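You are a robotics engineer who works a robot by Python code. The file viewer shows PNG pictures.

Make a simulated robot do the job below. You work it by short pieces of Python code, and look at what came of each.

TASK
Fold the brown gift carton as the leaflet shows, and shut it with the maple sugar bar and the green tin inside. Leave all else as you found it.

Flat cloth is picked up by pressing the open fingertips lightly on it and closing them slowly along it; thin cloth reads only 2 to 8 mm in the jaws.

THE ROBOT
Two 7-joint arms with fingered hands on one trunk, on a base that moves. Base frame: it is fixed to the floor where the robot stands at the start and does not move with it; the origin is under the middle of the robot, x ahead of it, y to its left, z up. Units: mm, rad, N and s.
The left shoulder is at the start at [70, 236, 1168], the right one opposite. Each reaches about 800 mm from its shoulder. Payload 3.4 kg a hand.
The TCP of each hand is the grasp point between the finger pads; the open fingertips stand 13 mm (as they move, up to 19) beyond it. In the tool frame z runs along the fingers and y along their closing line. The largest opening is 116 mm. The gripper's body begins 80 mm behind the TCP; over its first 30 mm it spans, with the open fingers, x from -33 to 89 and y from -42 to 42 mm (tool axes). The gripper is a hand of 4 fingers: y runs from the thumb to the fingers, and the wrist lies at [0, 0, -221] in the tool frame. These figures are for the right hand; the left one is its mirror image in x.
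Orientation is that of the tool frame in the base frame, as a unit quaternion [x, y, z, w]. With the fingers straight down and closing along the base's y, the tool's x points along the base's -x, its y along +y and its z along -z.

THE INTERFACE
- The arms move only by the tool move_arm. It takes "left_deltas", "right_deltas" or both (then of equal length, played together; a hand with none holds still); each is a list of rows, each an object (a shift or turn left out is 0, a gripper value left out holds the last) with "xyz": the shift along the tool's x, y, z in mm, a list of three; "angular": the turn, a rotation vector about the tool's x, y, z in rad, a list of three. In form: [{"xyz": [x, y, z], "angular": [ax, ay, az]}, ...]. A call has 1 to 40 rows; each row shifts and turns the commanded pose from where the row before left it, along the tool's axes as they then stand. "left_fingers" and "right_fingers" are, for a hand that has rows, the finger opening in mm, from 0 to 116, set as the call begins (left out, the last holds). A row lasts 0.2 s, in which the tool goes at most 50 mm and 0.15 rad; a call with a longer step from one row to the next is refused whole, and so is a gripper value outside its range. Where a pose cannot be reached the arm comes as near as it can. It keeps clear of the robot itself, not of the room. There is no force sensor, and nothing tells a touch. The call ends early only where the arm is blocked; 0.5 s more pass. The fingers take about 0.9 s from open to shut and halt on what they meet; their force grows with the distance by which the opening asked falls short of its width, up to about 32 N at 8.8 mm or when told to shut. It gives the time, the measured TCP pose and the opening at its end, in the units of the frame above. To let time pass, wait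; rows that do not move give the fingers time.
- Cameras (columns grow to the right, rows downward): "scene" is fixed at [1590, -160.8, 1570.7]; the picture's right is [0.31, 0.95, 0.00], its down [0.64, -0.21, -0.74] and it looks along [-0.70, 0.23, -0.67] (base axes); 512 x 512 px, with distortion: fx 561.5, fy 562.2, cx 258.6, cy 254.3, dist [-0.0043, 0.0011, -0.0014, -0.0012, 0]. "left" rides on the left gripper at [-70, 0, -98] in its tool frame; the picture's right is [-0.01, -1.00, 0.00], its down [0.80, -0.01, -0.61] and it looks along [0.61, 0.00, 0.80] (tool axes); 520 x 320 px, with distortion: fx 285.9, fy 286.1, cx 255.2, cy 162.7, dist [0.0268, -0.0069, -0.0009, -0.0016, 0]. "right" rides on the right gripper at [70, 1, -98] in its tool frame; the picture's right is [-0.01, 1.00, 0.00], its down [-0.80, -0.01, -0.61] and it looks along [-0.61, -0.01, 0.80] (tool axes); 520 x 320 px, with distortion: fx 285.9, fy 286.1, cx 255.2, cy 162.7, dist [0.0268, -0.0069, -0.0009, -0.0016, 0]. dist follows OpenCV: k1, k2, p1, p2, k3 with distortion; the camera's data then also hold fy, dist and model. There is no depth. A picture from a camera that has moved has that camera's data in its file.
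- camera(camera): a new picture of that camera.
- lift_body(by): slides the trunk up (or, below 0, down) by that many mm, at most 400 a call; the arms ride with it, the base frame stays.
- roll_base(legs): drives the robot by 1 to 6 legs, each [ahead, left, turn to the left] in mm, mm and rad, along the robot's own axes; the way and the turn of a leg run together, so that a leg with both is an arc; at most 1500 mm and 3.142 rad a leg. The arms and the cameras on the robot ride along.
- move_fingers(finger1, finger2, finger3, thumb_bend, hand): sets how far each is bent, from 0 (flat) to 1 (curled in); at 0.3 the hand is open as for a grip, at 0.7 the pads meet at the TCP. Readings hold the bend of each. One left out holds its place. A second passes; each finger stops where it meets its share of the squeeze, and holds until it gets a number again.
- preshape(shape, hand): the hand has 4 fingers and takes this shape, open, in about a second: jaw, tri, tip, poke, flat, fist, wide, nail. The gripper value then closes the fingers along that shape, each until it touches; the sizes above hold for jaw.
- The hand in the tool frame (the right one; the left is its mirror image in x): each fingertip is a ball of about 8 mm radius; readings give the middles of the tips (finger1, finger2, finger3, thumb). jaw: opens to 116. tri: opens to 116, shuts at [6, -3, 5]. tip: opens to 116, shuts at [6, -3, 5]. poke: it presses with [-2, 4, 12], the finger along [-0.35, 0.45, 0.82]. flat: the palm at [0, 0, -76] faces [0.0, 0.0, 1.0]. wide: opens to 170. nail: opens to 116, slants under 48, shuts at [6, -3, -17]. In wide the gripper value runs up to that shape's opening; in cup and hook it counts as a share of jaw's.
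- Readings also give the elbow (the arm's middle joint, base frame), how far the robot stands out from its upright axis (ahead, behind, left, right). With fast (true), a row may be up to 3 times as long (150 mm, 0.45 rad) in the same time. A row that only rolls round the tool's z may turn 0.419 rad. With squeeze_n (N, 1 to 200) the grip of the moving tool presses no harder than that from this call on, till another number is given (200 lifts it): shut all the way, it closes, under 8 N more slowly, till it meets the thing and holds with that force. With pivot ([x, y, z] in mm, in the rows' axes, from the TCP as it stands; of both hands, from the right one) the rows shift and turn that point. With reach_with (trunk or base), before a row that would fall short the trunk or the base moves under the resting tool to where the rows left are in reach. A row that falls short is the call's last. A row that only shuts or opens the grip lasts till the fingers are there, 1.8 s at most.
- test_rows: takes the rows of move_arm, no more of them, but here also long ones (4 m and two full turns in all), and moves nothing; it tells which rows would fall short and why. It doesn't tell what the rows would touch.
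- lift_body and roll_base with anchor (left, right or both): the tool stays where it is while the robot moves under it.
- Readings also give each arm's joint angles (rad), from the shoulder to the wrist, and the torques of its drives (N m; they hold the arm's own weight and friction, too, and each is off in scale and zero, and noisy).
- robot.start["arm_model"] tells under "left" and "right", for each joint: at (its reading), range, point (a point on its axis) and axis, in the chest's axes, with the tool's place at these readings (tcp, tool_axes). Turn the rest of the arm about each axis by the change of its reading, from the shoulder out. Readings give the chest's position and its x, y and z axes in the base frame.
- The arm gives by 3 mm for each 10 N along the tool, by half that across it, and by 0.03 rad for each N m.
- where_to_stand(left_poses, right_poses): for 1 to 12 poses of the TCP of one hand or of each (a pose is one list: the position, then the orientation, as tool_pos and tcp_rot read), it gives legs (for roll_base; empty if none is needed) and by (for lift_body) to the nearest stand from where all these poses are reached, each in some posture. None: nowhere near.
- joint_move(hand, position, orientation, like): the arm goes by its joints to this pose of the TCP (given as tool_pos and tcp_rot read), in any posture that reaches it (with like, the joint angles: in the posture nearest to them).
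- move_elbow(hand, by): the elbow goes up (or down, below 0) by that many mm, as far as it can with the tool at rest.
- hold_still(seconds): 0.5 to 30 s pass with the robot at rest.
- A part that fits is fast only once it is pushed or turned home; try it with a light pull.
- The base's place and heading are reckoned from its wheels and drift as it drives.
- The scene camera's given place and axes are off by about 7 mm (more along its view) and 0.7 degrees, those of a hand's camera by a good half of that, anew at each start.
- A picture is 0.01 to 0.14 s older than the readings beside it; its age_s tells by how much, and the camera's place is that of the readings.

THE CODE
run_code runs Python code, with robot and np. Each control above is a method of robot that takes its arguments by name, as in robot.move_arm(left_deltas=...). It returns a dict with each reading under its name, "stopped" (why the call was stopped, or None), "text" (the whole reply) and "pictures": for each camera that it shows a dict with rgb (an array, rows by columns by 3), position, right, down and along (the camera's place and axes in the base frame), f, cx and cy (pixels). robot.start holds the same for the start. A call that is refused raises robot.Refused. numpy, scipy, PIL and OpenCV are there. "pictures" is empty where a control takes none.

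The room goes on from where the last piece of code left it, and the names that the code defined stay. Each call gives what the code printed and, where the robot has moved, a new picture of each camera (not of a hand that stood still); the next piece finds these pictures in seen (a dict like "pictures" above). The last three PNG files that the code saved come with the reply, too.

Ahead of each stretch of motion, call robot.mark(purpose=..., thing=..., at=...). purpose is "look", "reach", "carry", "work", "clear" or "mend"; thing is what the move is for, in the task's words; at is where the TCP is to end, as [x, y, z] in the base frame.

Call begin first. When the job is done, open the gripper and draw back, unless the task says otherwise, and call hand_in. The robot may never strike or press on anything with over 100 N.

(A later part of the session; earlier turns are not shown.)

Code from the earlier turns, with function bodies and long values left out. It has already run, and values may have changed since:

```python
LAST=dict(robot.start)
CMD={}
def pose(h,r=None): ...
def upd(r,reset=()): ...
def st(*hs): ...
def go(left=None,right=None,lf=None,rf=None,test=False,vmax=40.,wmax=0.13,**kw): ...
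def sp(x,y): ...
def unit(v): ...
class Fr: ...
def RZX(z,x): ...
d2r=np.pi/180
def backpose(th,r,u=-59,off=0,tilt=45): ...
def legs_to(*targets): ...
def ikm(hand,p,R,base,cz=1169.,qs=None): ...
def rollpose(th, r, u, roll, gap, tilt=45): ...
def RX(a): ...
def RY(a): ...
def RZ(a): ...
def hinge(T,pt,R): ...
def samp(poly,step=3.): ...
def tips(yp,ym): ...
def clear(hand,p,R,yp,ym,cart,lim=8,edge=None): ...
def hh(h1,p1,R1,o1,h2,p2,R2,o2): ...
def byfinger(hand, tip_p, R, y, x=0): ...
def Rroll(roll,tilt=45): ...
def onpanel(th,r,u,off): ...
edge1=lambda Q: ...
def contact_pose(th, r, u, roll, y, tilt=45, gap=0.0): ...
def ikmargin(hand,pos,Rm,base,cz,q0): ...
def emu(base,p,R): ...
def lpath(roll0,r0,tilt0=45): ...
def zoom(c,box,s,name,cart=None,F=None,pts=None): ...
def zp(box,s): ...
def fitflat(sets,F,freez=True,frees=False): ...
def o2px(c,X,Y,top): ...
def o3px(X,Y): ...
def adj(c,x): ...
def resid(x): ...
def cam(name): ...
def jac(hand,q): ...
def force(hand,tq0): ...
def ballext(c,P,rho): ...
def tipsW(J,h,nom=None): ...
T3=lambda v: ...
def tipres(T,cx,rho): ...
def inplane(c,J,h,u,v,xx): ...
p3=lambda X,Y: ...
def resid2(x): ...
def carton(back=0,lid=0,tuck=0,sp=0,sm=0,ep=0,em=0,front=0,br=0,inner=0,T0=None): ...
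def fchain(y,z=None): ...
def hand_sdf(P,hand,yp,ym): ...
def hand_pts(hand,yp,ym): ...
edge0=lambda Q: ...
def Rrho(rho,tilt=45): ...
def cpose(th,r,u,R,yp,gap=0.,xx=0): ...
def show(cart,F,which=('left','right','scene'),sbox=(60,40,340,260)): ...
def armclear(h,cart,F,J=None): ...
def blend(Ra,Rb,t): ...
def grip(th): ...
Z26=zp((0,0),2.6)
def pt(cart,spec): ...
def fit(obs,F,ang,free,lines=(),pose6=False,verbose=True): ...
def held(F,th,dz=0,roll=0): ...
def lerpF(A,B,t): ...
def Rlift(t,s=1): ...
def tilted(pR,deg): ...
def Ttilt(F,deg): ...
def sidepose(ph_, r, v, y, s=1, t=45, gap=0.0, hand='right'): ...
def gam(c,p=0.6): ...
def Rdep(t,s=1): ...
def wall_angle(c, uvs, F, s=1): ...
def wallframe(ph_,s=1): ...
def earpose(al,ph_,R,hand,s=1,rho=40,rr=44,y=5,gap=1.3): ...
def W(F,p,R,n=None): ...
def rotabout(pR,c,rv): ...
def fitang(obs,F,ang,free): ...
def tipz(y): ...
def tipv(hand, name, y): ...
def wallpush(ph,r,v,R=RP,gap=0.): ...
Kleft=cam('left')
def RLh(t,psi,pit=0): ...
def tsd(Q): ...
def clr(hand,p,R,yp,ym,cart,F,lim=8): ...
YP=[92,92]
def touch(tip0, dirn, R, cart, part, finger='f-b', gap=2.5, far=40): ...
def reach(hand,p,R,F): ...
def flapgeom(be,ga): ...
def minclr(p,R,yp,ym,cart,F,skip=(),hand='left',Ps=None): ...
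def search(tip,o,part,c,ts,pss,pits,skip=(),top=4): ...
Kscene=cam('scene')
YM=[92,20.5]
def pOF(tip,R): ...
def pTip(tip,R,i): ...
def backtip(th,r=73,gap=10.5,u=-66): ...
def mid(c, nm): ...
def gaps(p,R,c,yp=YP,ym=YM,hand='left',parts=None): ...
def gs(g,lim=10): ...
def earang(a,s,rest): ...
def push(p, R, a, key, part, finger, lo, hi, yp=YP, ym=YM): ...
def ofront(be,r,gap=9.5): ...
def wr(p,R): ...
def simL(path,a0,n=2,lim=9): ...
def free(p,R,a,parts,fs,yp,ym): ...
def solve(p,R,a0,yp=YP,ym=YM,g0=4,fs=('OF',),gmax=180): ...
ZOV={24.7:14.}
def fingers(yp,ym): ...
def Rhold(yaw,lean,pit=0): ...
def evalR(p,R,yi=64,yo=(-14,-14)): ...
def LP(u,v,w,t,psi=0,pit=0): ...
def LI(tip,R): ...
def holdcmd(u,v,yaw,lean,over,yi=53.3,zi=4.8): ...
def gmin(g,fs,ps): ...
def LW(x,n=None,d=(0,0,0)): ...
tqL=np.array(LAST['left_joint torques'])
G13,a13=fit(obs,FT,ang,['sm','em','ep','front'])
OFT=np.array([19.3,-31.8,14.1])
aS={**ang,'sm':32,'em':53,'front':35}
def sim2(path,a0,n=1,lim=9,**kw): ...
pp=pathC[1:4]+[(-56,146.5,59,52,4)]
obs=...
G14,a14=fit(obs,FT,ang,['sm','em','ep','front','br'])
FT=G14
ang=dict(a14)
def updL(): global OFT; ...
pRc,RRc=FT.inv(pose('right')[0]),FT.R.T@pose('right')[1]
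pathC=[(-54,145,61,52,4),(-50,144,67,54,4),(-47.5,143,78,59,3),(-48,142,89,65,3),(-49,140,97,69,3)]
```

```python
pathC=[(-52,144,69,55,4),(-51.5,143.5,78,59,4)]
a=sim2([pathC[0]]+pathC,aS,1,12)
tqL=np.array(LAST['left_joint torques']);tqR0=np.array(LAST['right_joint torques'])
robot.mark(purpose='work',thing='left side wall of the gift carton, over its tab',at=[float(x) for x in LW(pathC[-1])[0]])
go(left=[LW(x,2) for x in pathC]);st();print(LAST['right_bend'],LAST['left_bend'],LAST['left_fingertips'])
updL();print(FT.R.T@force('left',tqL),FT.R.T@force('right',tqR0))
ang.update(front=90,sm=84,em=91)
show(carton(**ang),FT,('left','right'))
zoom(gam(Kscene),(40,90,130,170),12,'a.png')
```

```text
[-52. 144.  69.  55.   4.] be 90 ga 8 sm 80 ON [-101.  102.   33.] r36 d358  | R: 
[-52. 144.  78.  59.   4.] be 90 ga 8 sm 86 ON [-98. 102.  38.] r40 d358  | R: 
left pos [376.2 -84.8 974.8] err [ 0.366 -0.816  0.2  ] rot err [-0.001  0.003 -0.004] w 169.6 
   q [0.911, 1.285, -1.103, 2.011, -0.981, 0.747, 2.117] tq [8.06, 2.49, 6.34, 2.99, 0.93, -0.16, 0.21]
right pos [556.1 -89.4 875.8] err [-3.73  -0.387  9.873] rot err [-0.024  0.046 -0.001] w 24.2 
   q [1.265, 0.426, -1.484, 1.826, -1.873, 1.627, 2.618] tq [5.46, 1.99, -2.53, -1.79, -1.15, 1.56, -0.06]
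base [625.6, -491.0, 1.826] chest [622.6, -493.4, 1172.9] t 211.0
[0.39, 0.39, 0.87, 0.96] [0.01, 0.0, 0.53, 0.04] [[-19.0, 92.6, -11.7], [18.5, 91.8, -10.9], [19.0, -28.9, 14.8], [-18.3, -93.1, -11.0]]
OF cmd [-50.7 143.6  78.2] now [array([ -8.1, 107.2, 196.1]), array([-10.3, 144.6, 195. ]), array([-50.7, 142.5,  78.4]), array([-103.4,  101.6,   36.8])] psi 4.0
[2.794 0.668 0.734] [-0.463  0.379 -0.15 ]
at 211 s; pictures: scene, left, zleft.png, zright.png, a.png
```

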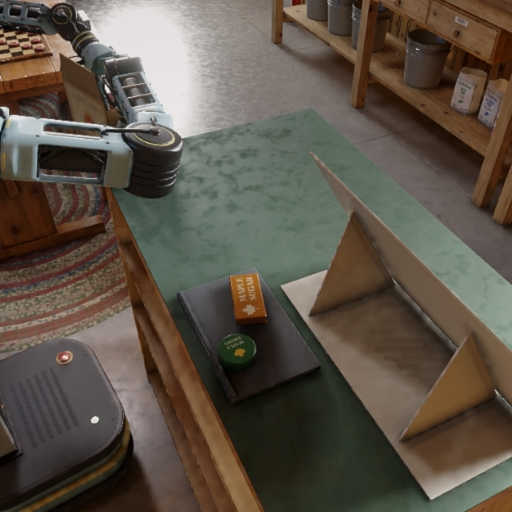

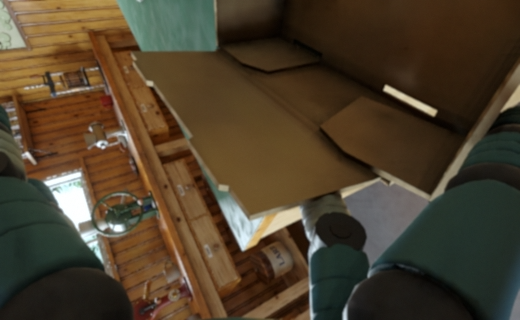

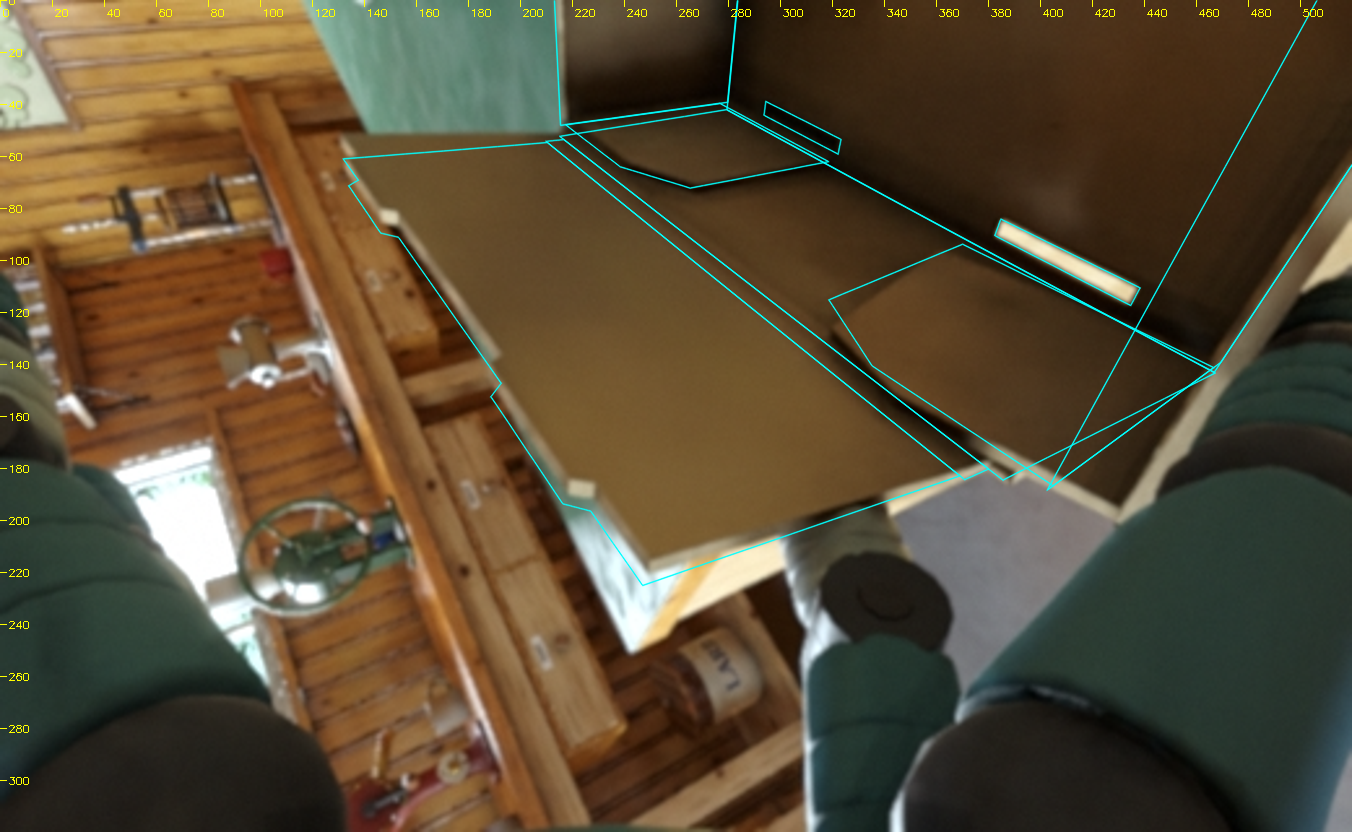

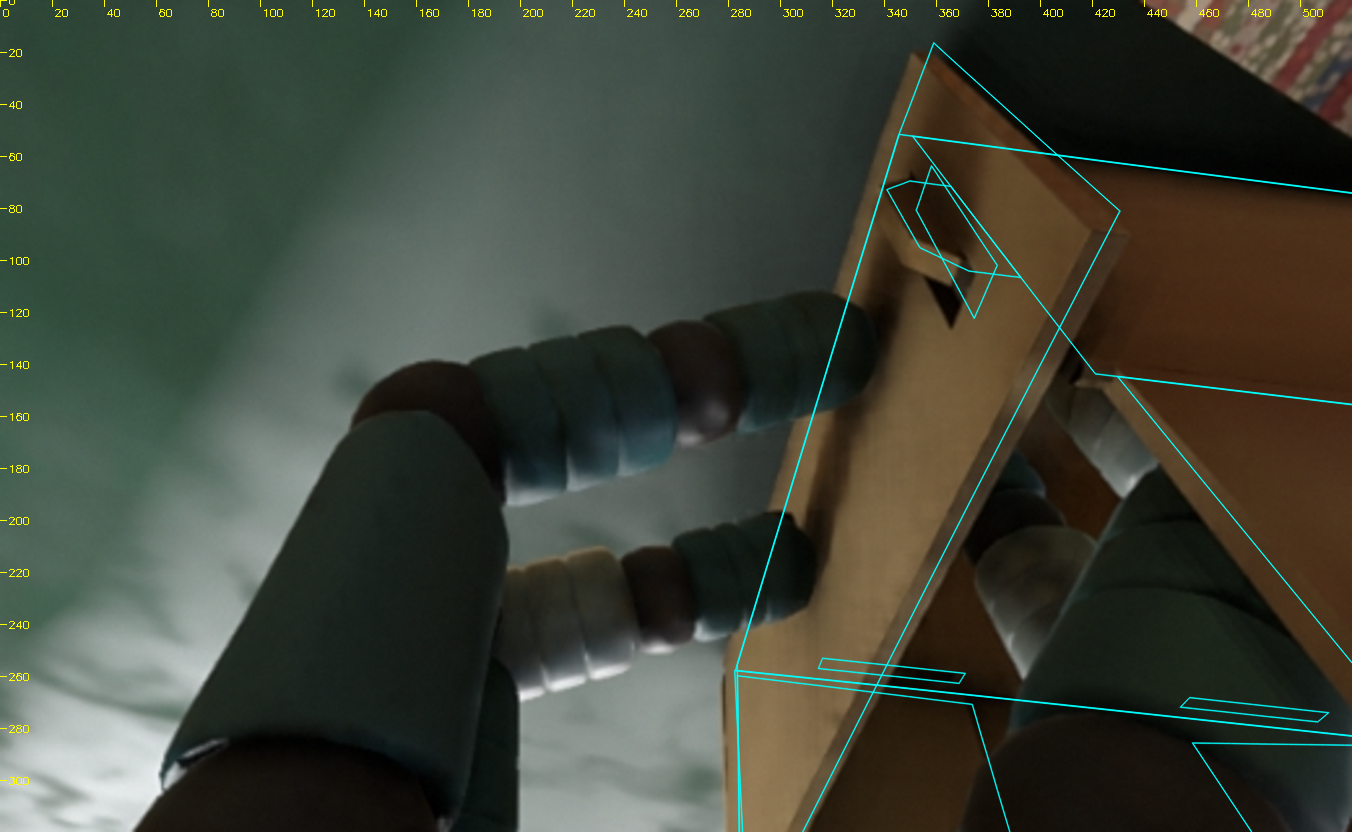

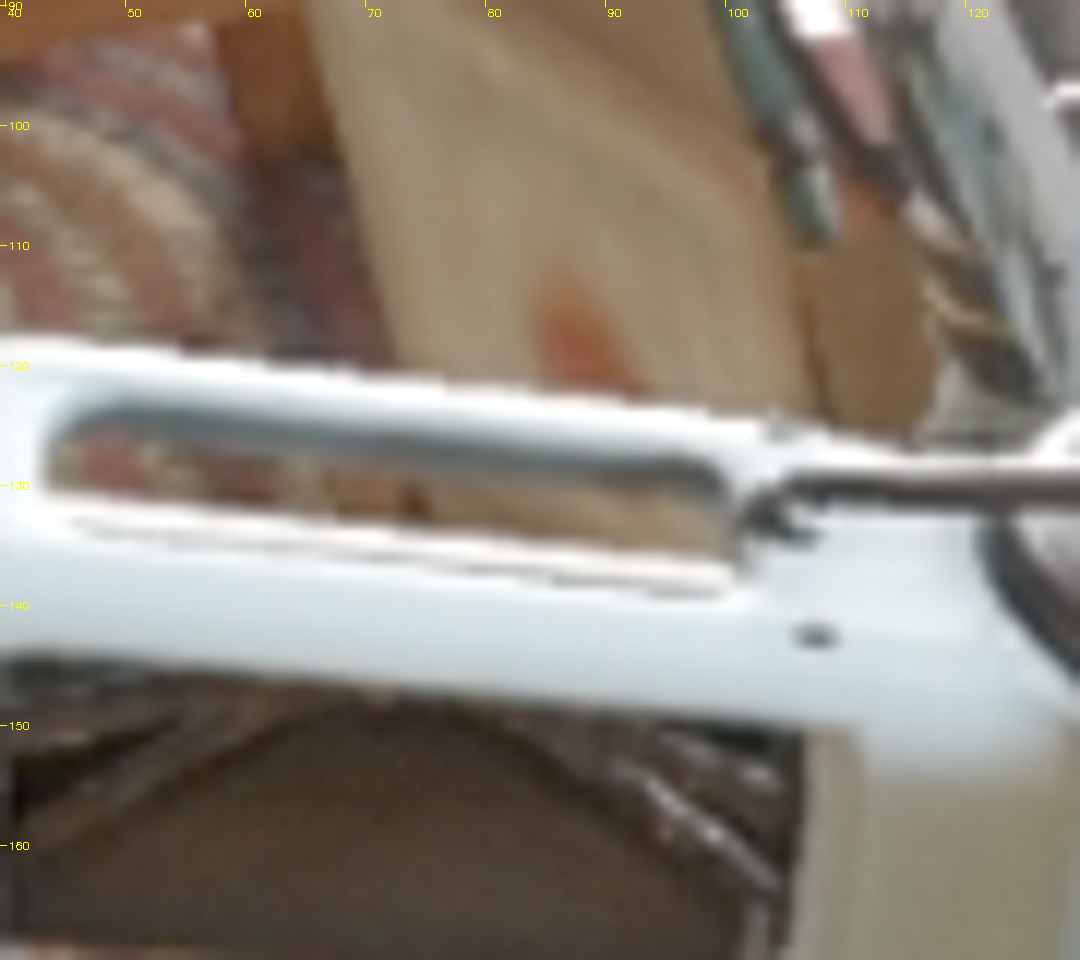

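```python
obs=[(Kleft,('sidem',3),Z26(1116,510)),(Kleft,('earm',4),Z26(940,250)),(Kleft,('earm',3),Z26(833,328)),(Kleft,('earm',2),Z26(905,398)),(Kleft,('inner',11),Z26(648,560)),(Kleft,('inner',2),Z26(342,135)),(Kleft,('fslot-1',0,3),Z26(997,228)),(Kleft,('fslot-1',1,2),Z26(1136,296)),(Kleft,('earp',3),Z26(695,187)),(Kleft,('earp',4),Z26(830,160)),(Kleft,('sidep',3),Z26(565,124))]
G15,a15=fit(obs,FT,ang,['sm','em','ep','front','br'])
FT=G15;ang=dict(a15);updL()
pathC=[(-50.7,143.6,78.2,59,4),(-48,143,84,61,4),(-47,142.5,90,64,4),(-47,141.5,96,67,4)]
a=sim2([pathC[0]]+pathC,aS,1,12)
```

```text
O [ 472.42  -176.524  864.   ] deg 25.7 {'back': 90.0, 'lid': 0.0, 'tuck': 0.0, 'sp': 88.0, 'sm': 74.5, 'ep': 91.1, 'em': 91.8, 'front': 90.0, 'br': 7.2, 'inner': 2.0}  res [-0.1  5.8  1.8  0.3 -0.  -0.6 -2.1  0.6  0.1 -0.8 -0.6  1.4  0.8 -1.3  0.6 -0.9 -1.8 -0.2 -0.4  0.  -1.8 -0.1]
OF cmd [-50.4 144.3  78.2] now [array([ -7.9, 107.8, 196.1]), array([-10. , 145.3, 195. ]), array([-50.4, 143.2,  78.4]), array([-103.2,  102.5,   36.8])] psi 3.9
[-51. 144.  78.  59.   4.] be 90 ga 8 sm 78 ON [-103.  102.   36.] r40 d357  | R: 
[-48. 143.  84.  61.   4.] be 90 ga 8 sm 84 ON [-99. 101.  40.] r42 d356  | R: 
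[-47. 142.  90.  64.   4.] be 90 ga 8 sm 89 ON [-96. 101.  44.] r45 d357  | R: 
[-47. 142.  96.  67.   4.] be 90 ga 8 sm 92 ON [-93. 100.  47.] r48 d357  | R:
at 211 s; pictures: none, as the robot has not moved
```

```python
tqL=np.array(LAST['left_joint torques']);tqR0=np.array(LAST['right_joint torques']);K0=Kleft
go(left=[LW((-47.5,143.5,83,60.5,4),3)]);st();print(LAST['right_bend'],LAST['left_bend'],LAST['left_fingertips'])
updL();print(FT.R.T@force('left',tqL),FT.R.T@force('right',tqR0))
ang.update(sm=80)
show(carton(**ang),FT,('left','right'))
```

```text
left pos [378.8 -85.4 978.3] err [ 0.731 -1.568 -1.141] rot err [ 0.001  0.002 -0.004] w 170.6 
   q [0.894, 1.29, -1.093, 2.016, -0.946, 0.724, 2.086] tq [7.75, 2.32, 6.83, 4.38, 1.26, -0.44, 0.25]
right pos [556.1 -89.5 875.9] err [-3.73  -0.487  9.973] rot err [-0.024  0.046 -0.001] w 24.1 
   q [1.265, 0.428, -1.484, 1.826, -1.873, 1.627, 2.616] tq [5.42, 2.47, -2.36, -1.49, -1.16, 1.23, -0.05]
base [625.6, -491.0, 1.826] chest [622.3, -493.6, 1172.9] t 212.1
[0.39, 0.39, 0.87, 0.96] [0.01, 0.0, 0.53, 0.0] [[-19.0, 92.6, -11.7], [18.5, 91.8, -10.9], [18.2, -28.9, 14.6], [-18.4, -94.2, -12.0]]
OF cmd [-47.7 143.5  83.1] now [array([ -8.1, 105.9, 200.6]), array([-10.3, 143.4, 199.6]), array([-47.6, 140.8,  82. ]), array([-100.4,  100.8,   38.3])] psi 4.0
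[-1.626  0.438 -1.181] [ 0.794 -0.649  0.494]
at 212 s; pictures: scene, left, zleft.png, zright.png
```

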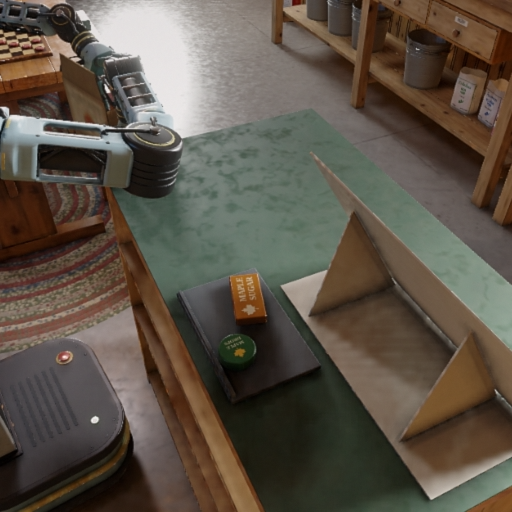

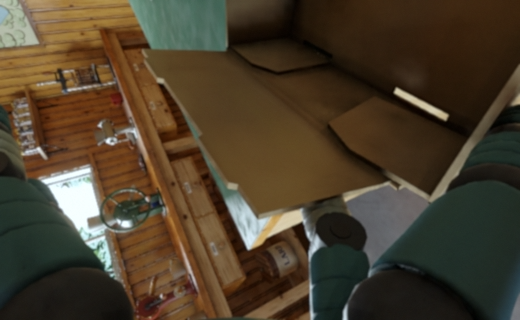

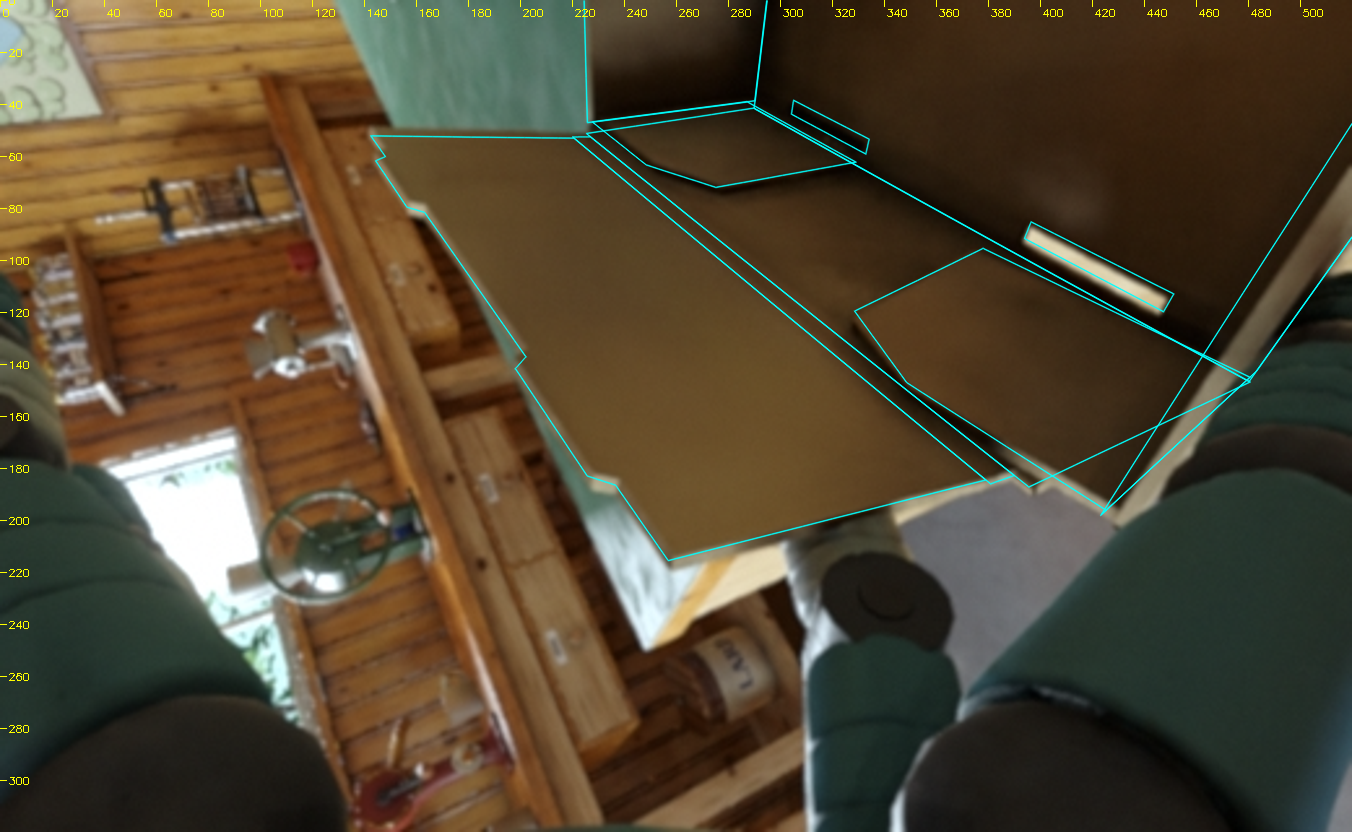

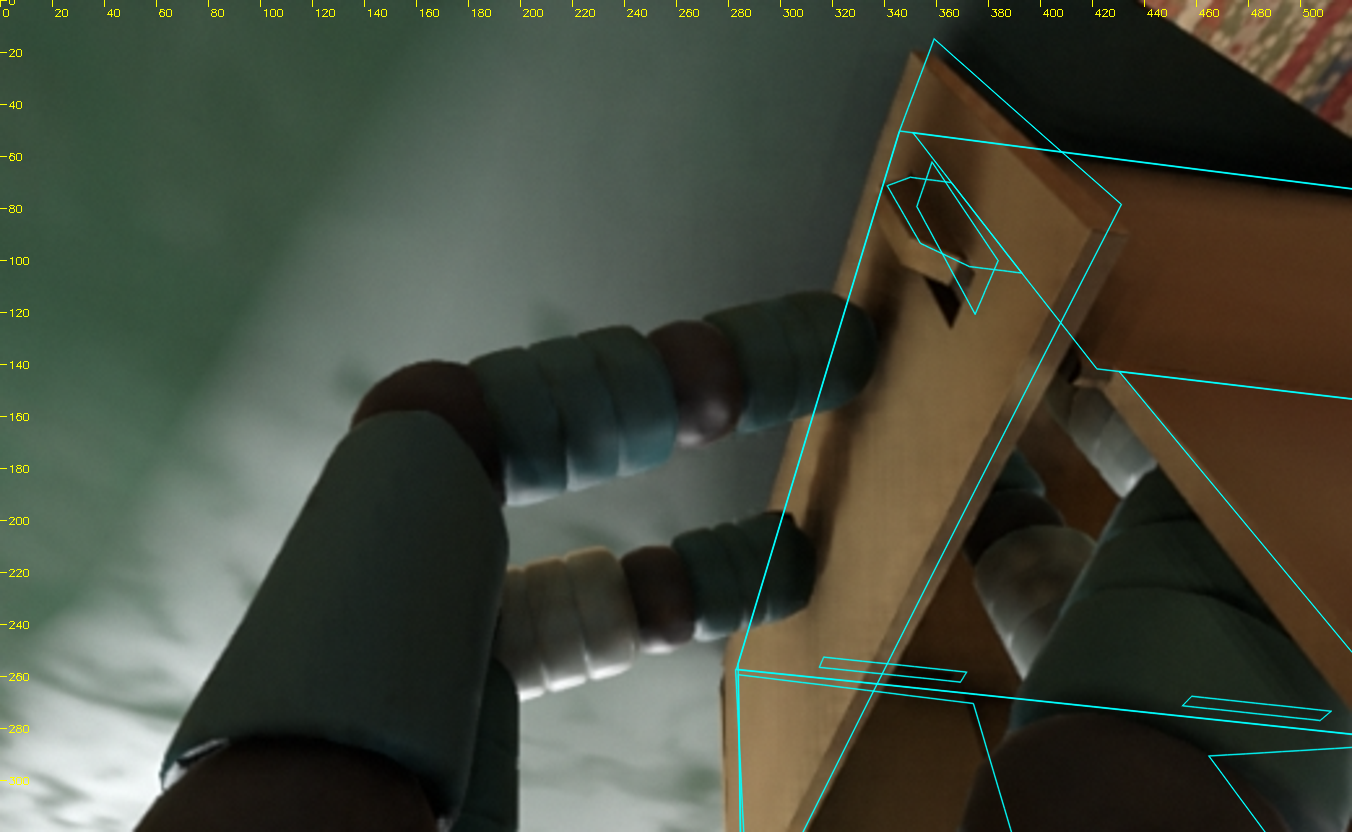

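```python
obs=[(Kleft,('sidem',3),Z26(1114,515)),(Kleft,('earm',4),Z26(980,250)),(Kleft,('earm',3),Z26(857,320)),(Kleft,('earm',2),Z26(912,385)),(Kleft,('inner',11),Z26(670,558)),(Kleft,('inner',2),Z26(372,130)),(Kleft,('fslot-1',0,3),Z26(1026,234)),(Kleft,('fslot-1',1,2),Z26(1164,306)),(Kleft,('sidep',3),Z26(592,122))]
fit(obs,FT,ang,['sm','em','front','br'])
tqL=np.array(LAST['left_joint torques']);tqR0=np.array(LAST['right_joint torques'])
pathC=[(-45,143,89,63,4),(-44,142,96,66.5,4)]
a=sim2([pathC[0]]+pathC,aS,1,12)
go(left=[LW(x,2) for x in pathC]);st();print(LAST['right_bend'],LAST['left_bend'],LAST['left_fingertips'])
updL();print(FT.R.T@force('left',tqL),FT.R.T@force('right',tqR0))
ang.update(sm=88,br=8,inner=3)
show(carton(**ang),FT,('left','right'))
```

```text
O [ 472.206 -176.503  864.   ] deg 25.72 {'back': 90.0, 'lid': 0.0, 'tuck': 0.0, 'sp': 88.0, 'sm': 78.6, 'ep': 91.1, 'em': 91.9, 'front': 89.8, 'br': 8.5, 'inner': 2.0}  res [-1.   2.8  0.1  0.1 -0.8 -1.4 -0.5  1.5  0.1 -0.6 -0.5  0.9  0.7 -1.4  1.9 -1.  -1.9  0.3]
[-45. 143.  89.  63.   4.] be 90 ga 8 sm 89 ON [-96. 101.  43.] r44 d356  | R: 
[-44. 142.  96.  66.   4.] be 90 ga 8 sm 94 ON [-92. 100.  47.] r47 d357  | R: 
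left pos [379.4 -87.  991.7] err [ 0.319 -1.741 -0.625] rot err [ 0.002  0.007 -0.005] w 171.6 
   q [0.826, 1.312, -1.044, 2.018, -0.785, 0.689, 1.934] tq [7.86, 2.94, 7.16, 3.71, 1.27, -0.41, 0.24]
right pos [556.1 -89.5 875.9] err [-3.73  -0.487  9.973] rot err [-0.024  0.046 -0.003] w 24.1 
   q [1.265, 0.428, -1.484, 1.826, -1.873, 1.628, 2.618] tq [5.51, 1.87, -2.61, -1.78, -1.15, 1.39, -0.06]
base [625.6, -491.0, 1.826] chest [622.3, -493.7, 1172.9] t 213.4
[0.39, 0.39, 0.87, 0.96] [0.01, 0.0, 0.53, 0.0] [[-19.0, 92.6, -11.7], [18.5, 91.8, -10.9], [18.2, -28.9, 14.6], [-18.9, -95.6, -13.8]]
OF cmd [-44. 142.  96.] now [array([-17.2, 103.3, 217.1]), array([-19.2, 140.8, 216.2]), array([-44.5, 139.4,  95.5]), array([-94.9,  99.2,  45.7])] psi 4.0
[ 2.106  0.067 -0.718] [-0.213  0.313 -0.119]
at 213 s; pictures: scene, left, zleft.png, zright.png
```

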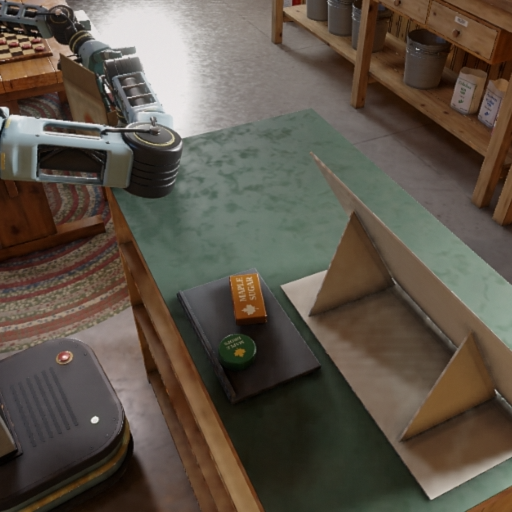

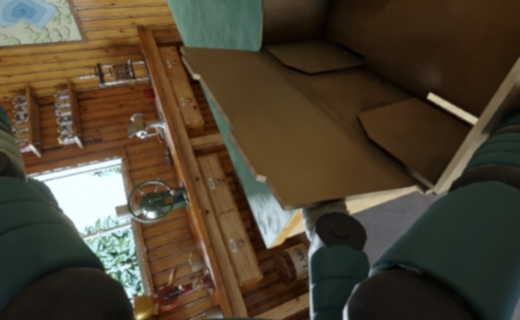

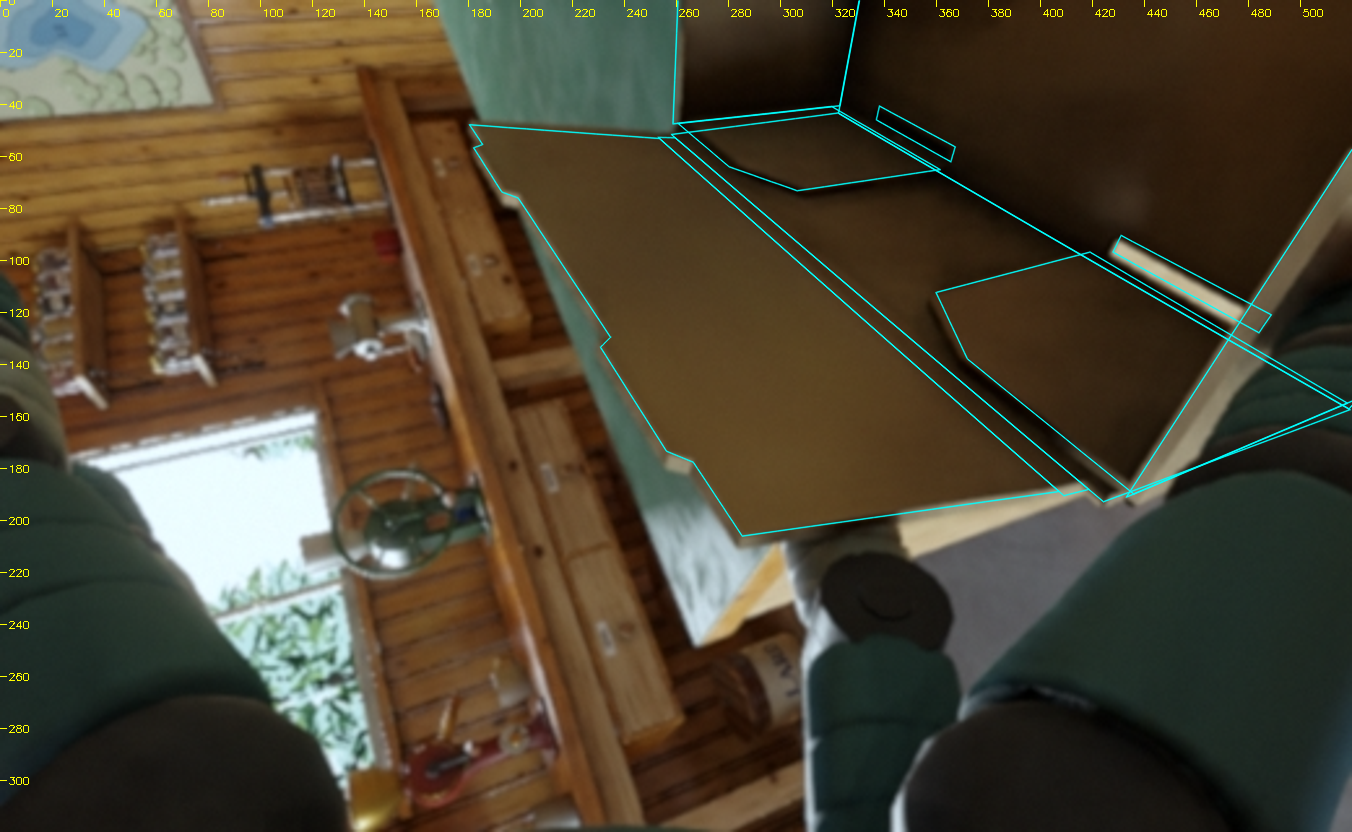

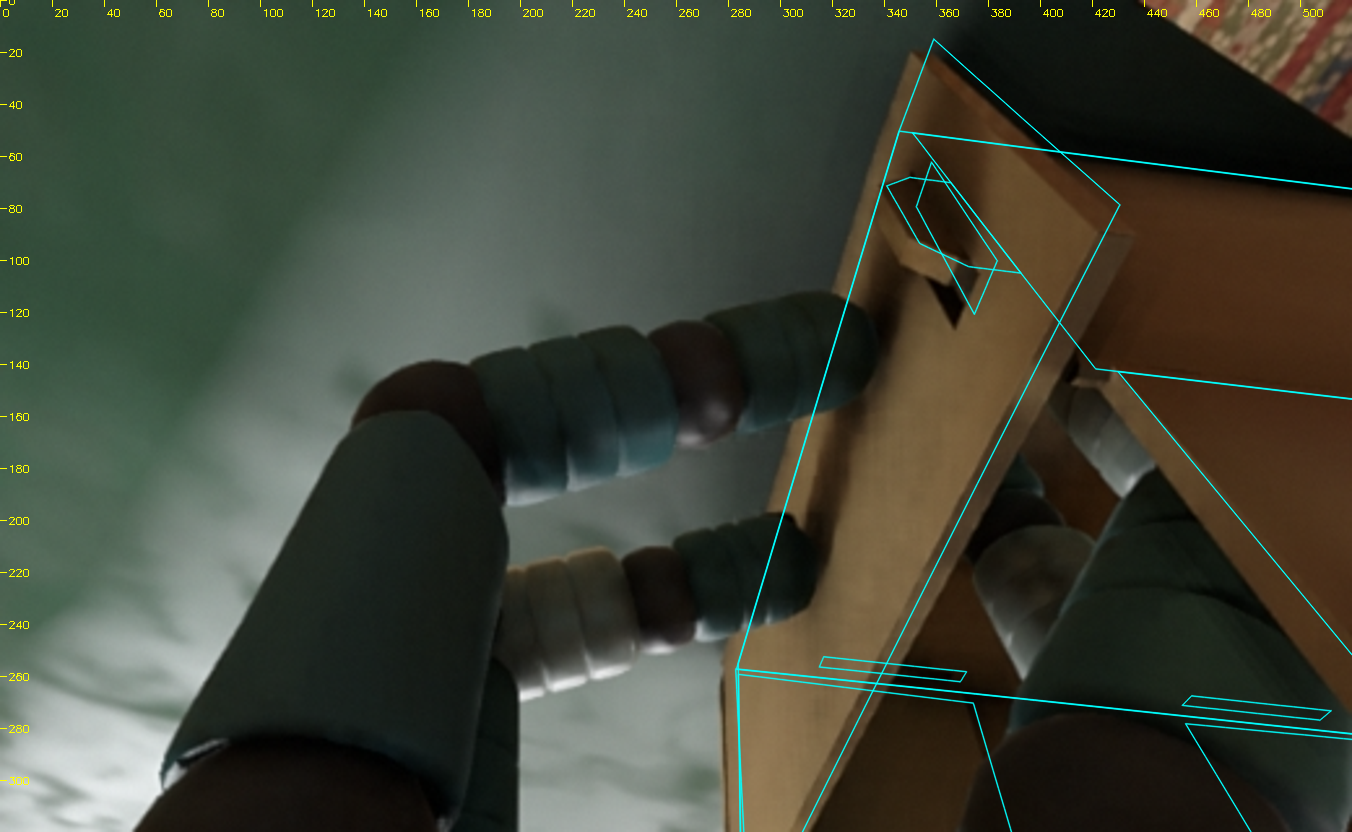

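```python
ONT=np.array([-19,-95.,-13.])
def LO(u,v,w,t,psi=0,pit=0):
    R=RLh(t,psi,pit);return np.array([u,v,w])-R@ONT,R
def asOF(p,R,t,psi,pit=0): return (*(p+R@OFT),t,psi,pit)
pc,Rc=FT.inv(CMD['left'][0]),FT.R.T@CMD['left'][1];on0=pc+Rc@ONT;print(on0)
pathD=[asOF(*LO(on0[0],on0[1]-dv,on0[2]+dw,t,ps),t,ps) for dv,dw,t,ps in[(0,1,67,-4),(0,2,67,-13),(1,2,67,-22),(2,1,66,-29)]]
a=sim2([pathD[0]]+pathD,aS,1,14)
r=go(left=[LW(x) for x in pathD],test=True)
print(LAST["left joints allow a turn about the tool's z of"])
```

```text
[-92.878 100.289  46.388]
[-39. 135.  97.  67.  -4.   0.] be 90 ga 16 sm 91 ON [-94. 100.  47.] r48 d377  | R: 
[-34. 126.  98.  67. -13.   0.] be 90 ga 30 sm 91 ON [-94. 101.  48.] r49 d399  | R: 
[-31. 116.  98.  67. -22.   0.] be 90 ga 44 sm 91 ON [-94. 100.  48.] r49 d420  | R: 
[-29. 106.  97.  66. -29.   0.] be 90 ga 56 sm 91 ON [-94.  99.  47.] r48 d433  | R: body/inner 10
7 rows: every row is in reach
left fingertips at the last pose, as now bent (base frame): [[425.0, -134.0, 1081.0], [427.0, -96.0, 1081.0], [401.0, -95.0, 960.0], [346.0, -129.0, 911.0]]
[5.236, -1.222]
at 213 s; pictures: scene
```

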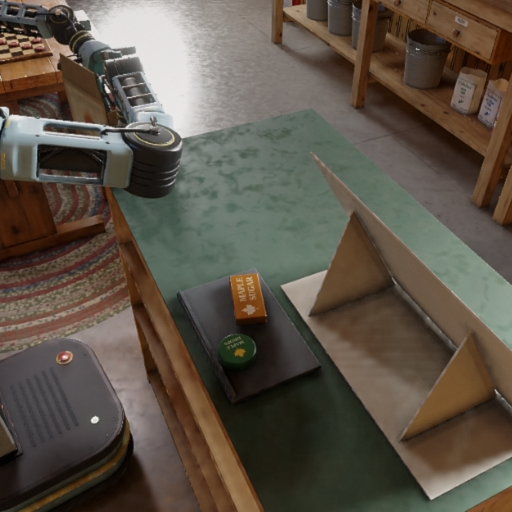

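```python
robot.mark(purpose='work',thing='inner panel of the gift carton',at=[float(x) for x in LW(pathD[-1])[0]])
upd(robot.move_fingers(finger1=0.46,hand='left'));print(LAST['left_bend'],LAST['left_fingertips'])
updL()
Kleft=cam('left');zoom(Kleft,(0,0,520,320),2.6,'a.png',carton(**ang),FT)
```

```text
[0.32, 0.0, 0.53, 0.0] [[-19.1, 62.5, 4.6], [18.5, 91.8, -10.9], [18.8, -28.3, 14.0], [-19.5, -90.5, -10.2]]
OF cmd [-44.3 142.   96.8] now [array([-14.4, 103.4, 183.1]), array([-19.2, 140.5, 216.5]), array([-45. , 140.1,  96.6]), array([-89.7,  99.1,  49.2])] psi 4.0
at 215 s; pictures: scene, left, a.png
```

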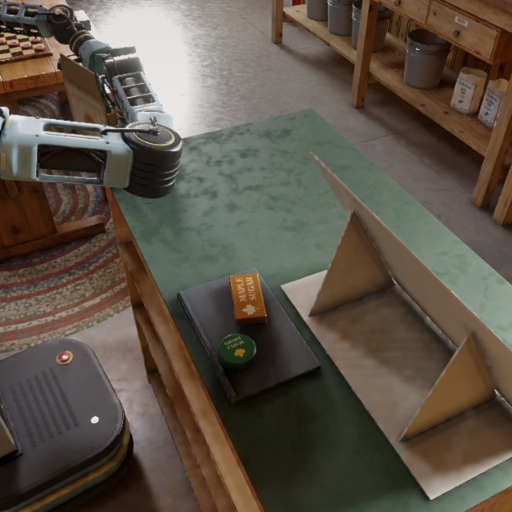

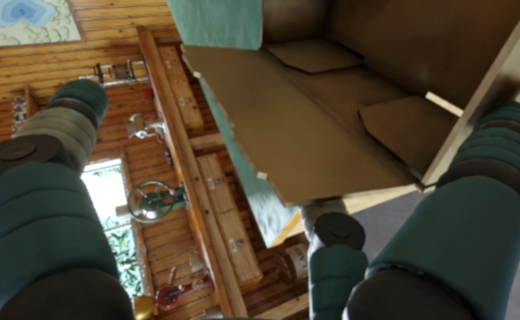

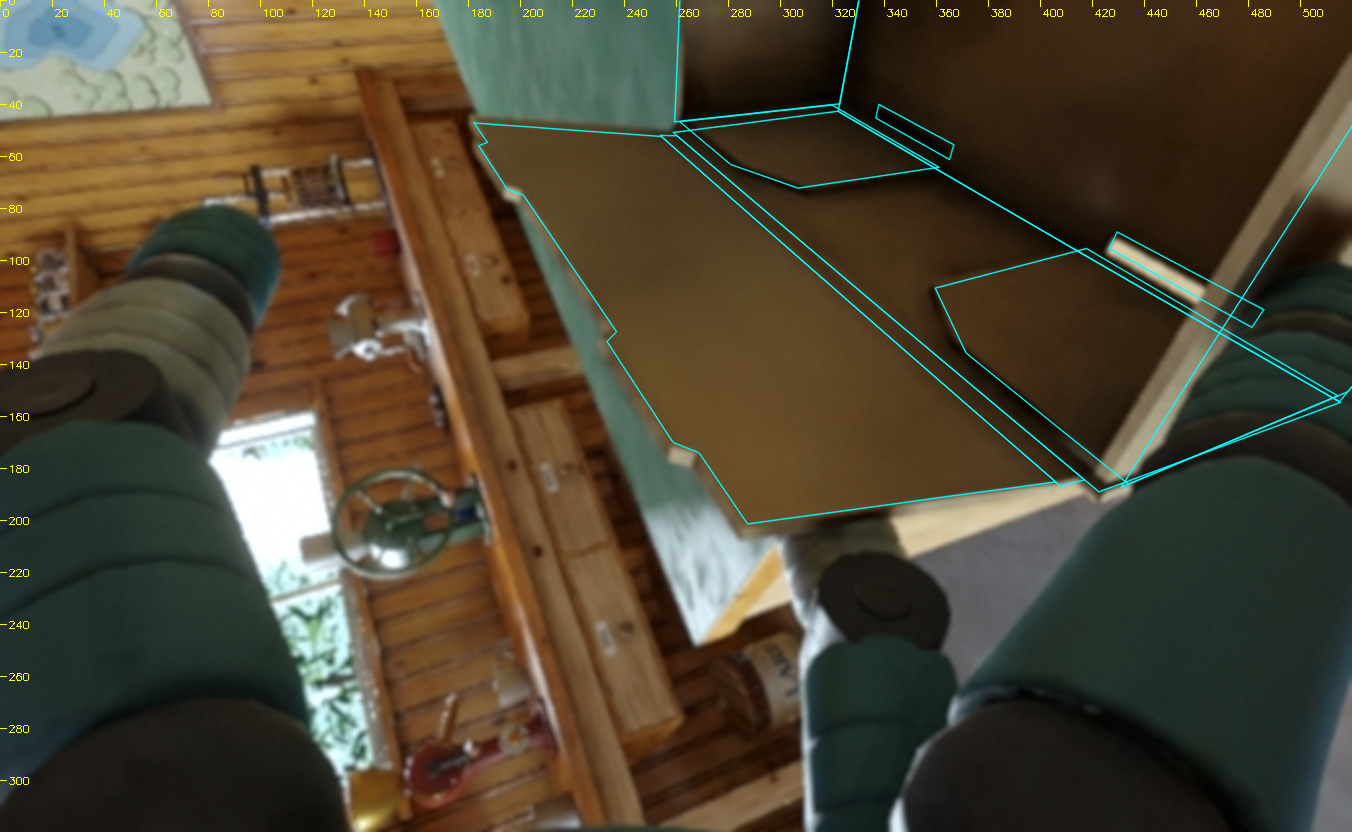

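```python
tqL=np.array(LAST['left_joint torques']);tqR0=np.array(LAST['right_joint torques'])
wp=[W(FT,*LO(on0[0]-1,on0[1]-dv,on0[2]+dw,t,ps),2) for dv,dw,t,ps in[(0,1,67,-4),(0,2,67,-13),(1,2,67,-22),(2,1,66,-29)]]
go(left=wp);st();print(LAST['right_bend'],LAST['left_bend'],LAST['left_fingertips'])
updL();print(FT.R.T@force('right',tqR0))
ang.update(sm=90,br=28,inner=28)
show(carton(**ang),FT)
```

```text
left pos [ 396.8 -113.2  993.5] err [ 0.072 -0.587  0.613] rot err [ 0.006  0.002 -0.003] w 120.4 
   q [0.96, 1.009, -1.047, 1.656, -0.75, 1.351, 1.684] tq [9.2, 1.86, 4.57, 3.22, 0.68, 0.24, 0.16]
right pos [556.2 -89.5 876. ] err [-3.63  -0.487 10.073] rot err [-0.024  0.046 -0.003] w 24.2 
   q [1.265, 0.426, -1.484, 1.826, -1.873, 1.628, 2.62] tq [5.13, 1.67, -2.58, -1.94, -1.04, 1.46, -0.07]
base [625.6, -491.0, 1.826] chest [622.8, -493.3, 1172.9] t 216.7
[0.4, 0.4, 0.88, 0.96] [0.46, 0.0, 0.54, 0.0] [[-18.6, 42.6, 5.0], [18.5, 91.8, -10.9], [18.5, -26.6, 13.9], [-18.8, -91.8, -10.9]]
OF cmd [-29.5 106.3  98.9] now [array([-30.6,  62.7, 166.2]), array([ -7.8,  92.1, 217.8]), array([-30. , 105.3,  99.6]), array([-91.1,  97. ,  50.1])] psi -29.0
[ 0.21   0.421 -0.232]
at 217 s; pictures: scene, left, zleft.png, zright.png, zscene.png
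```

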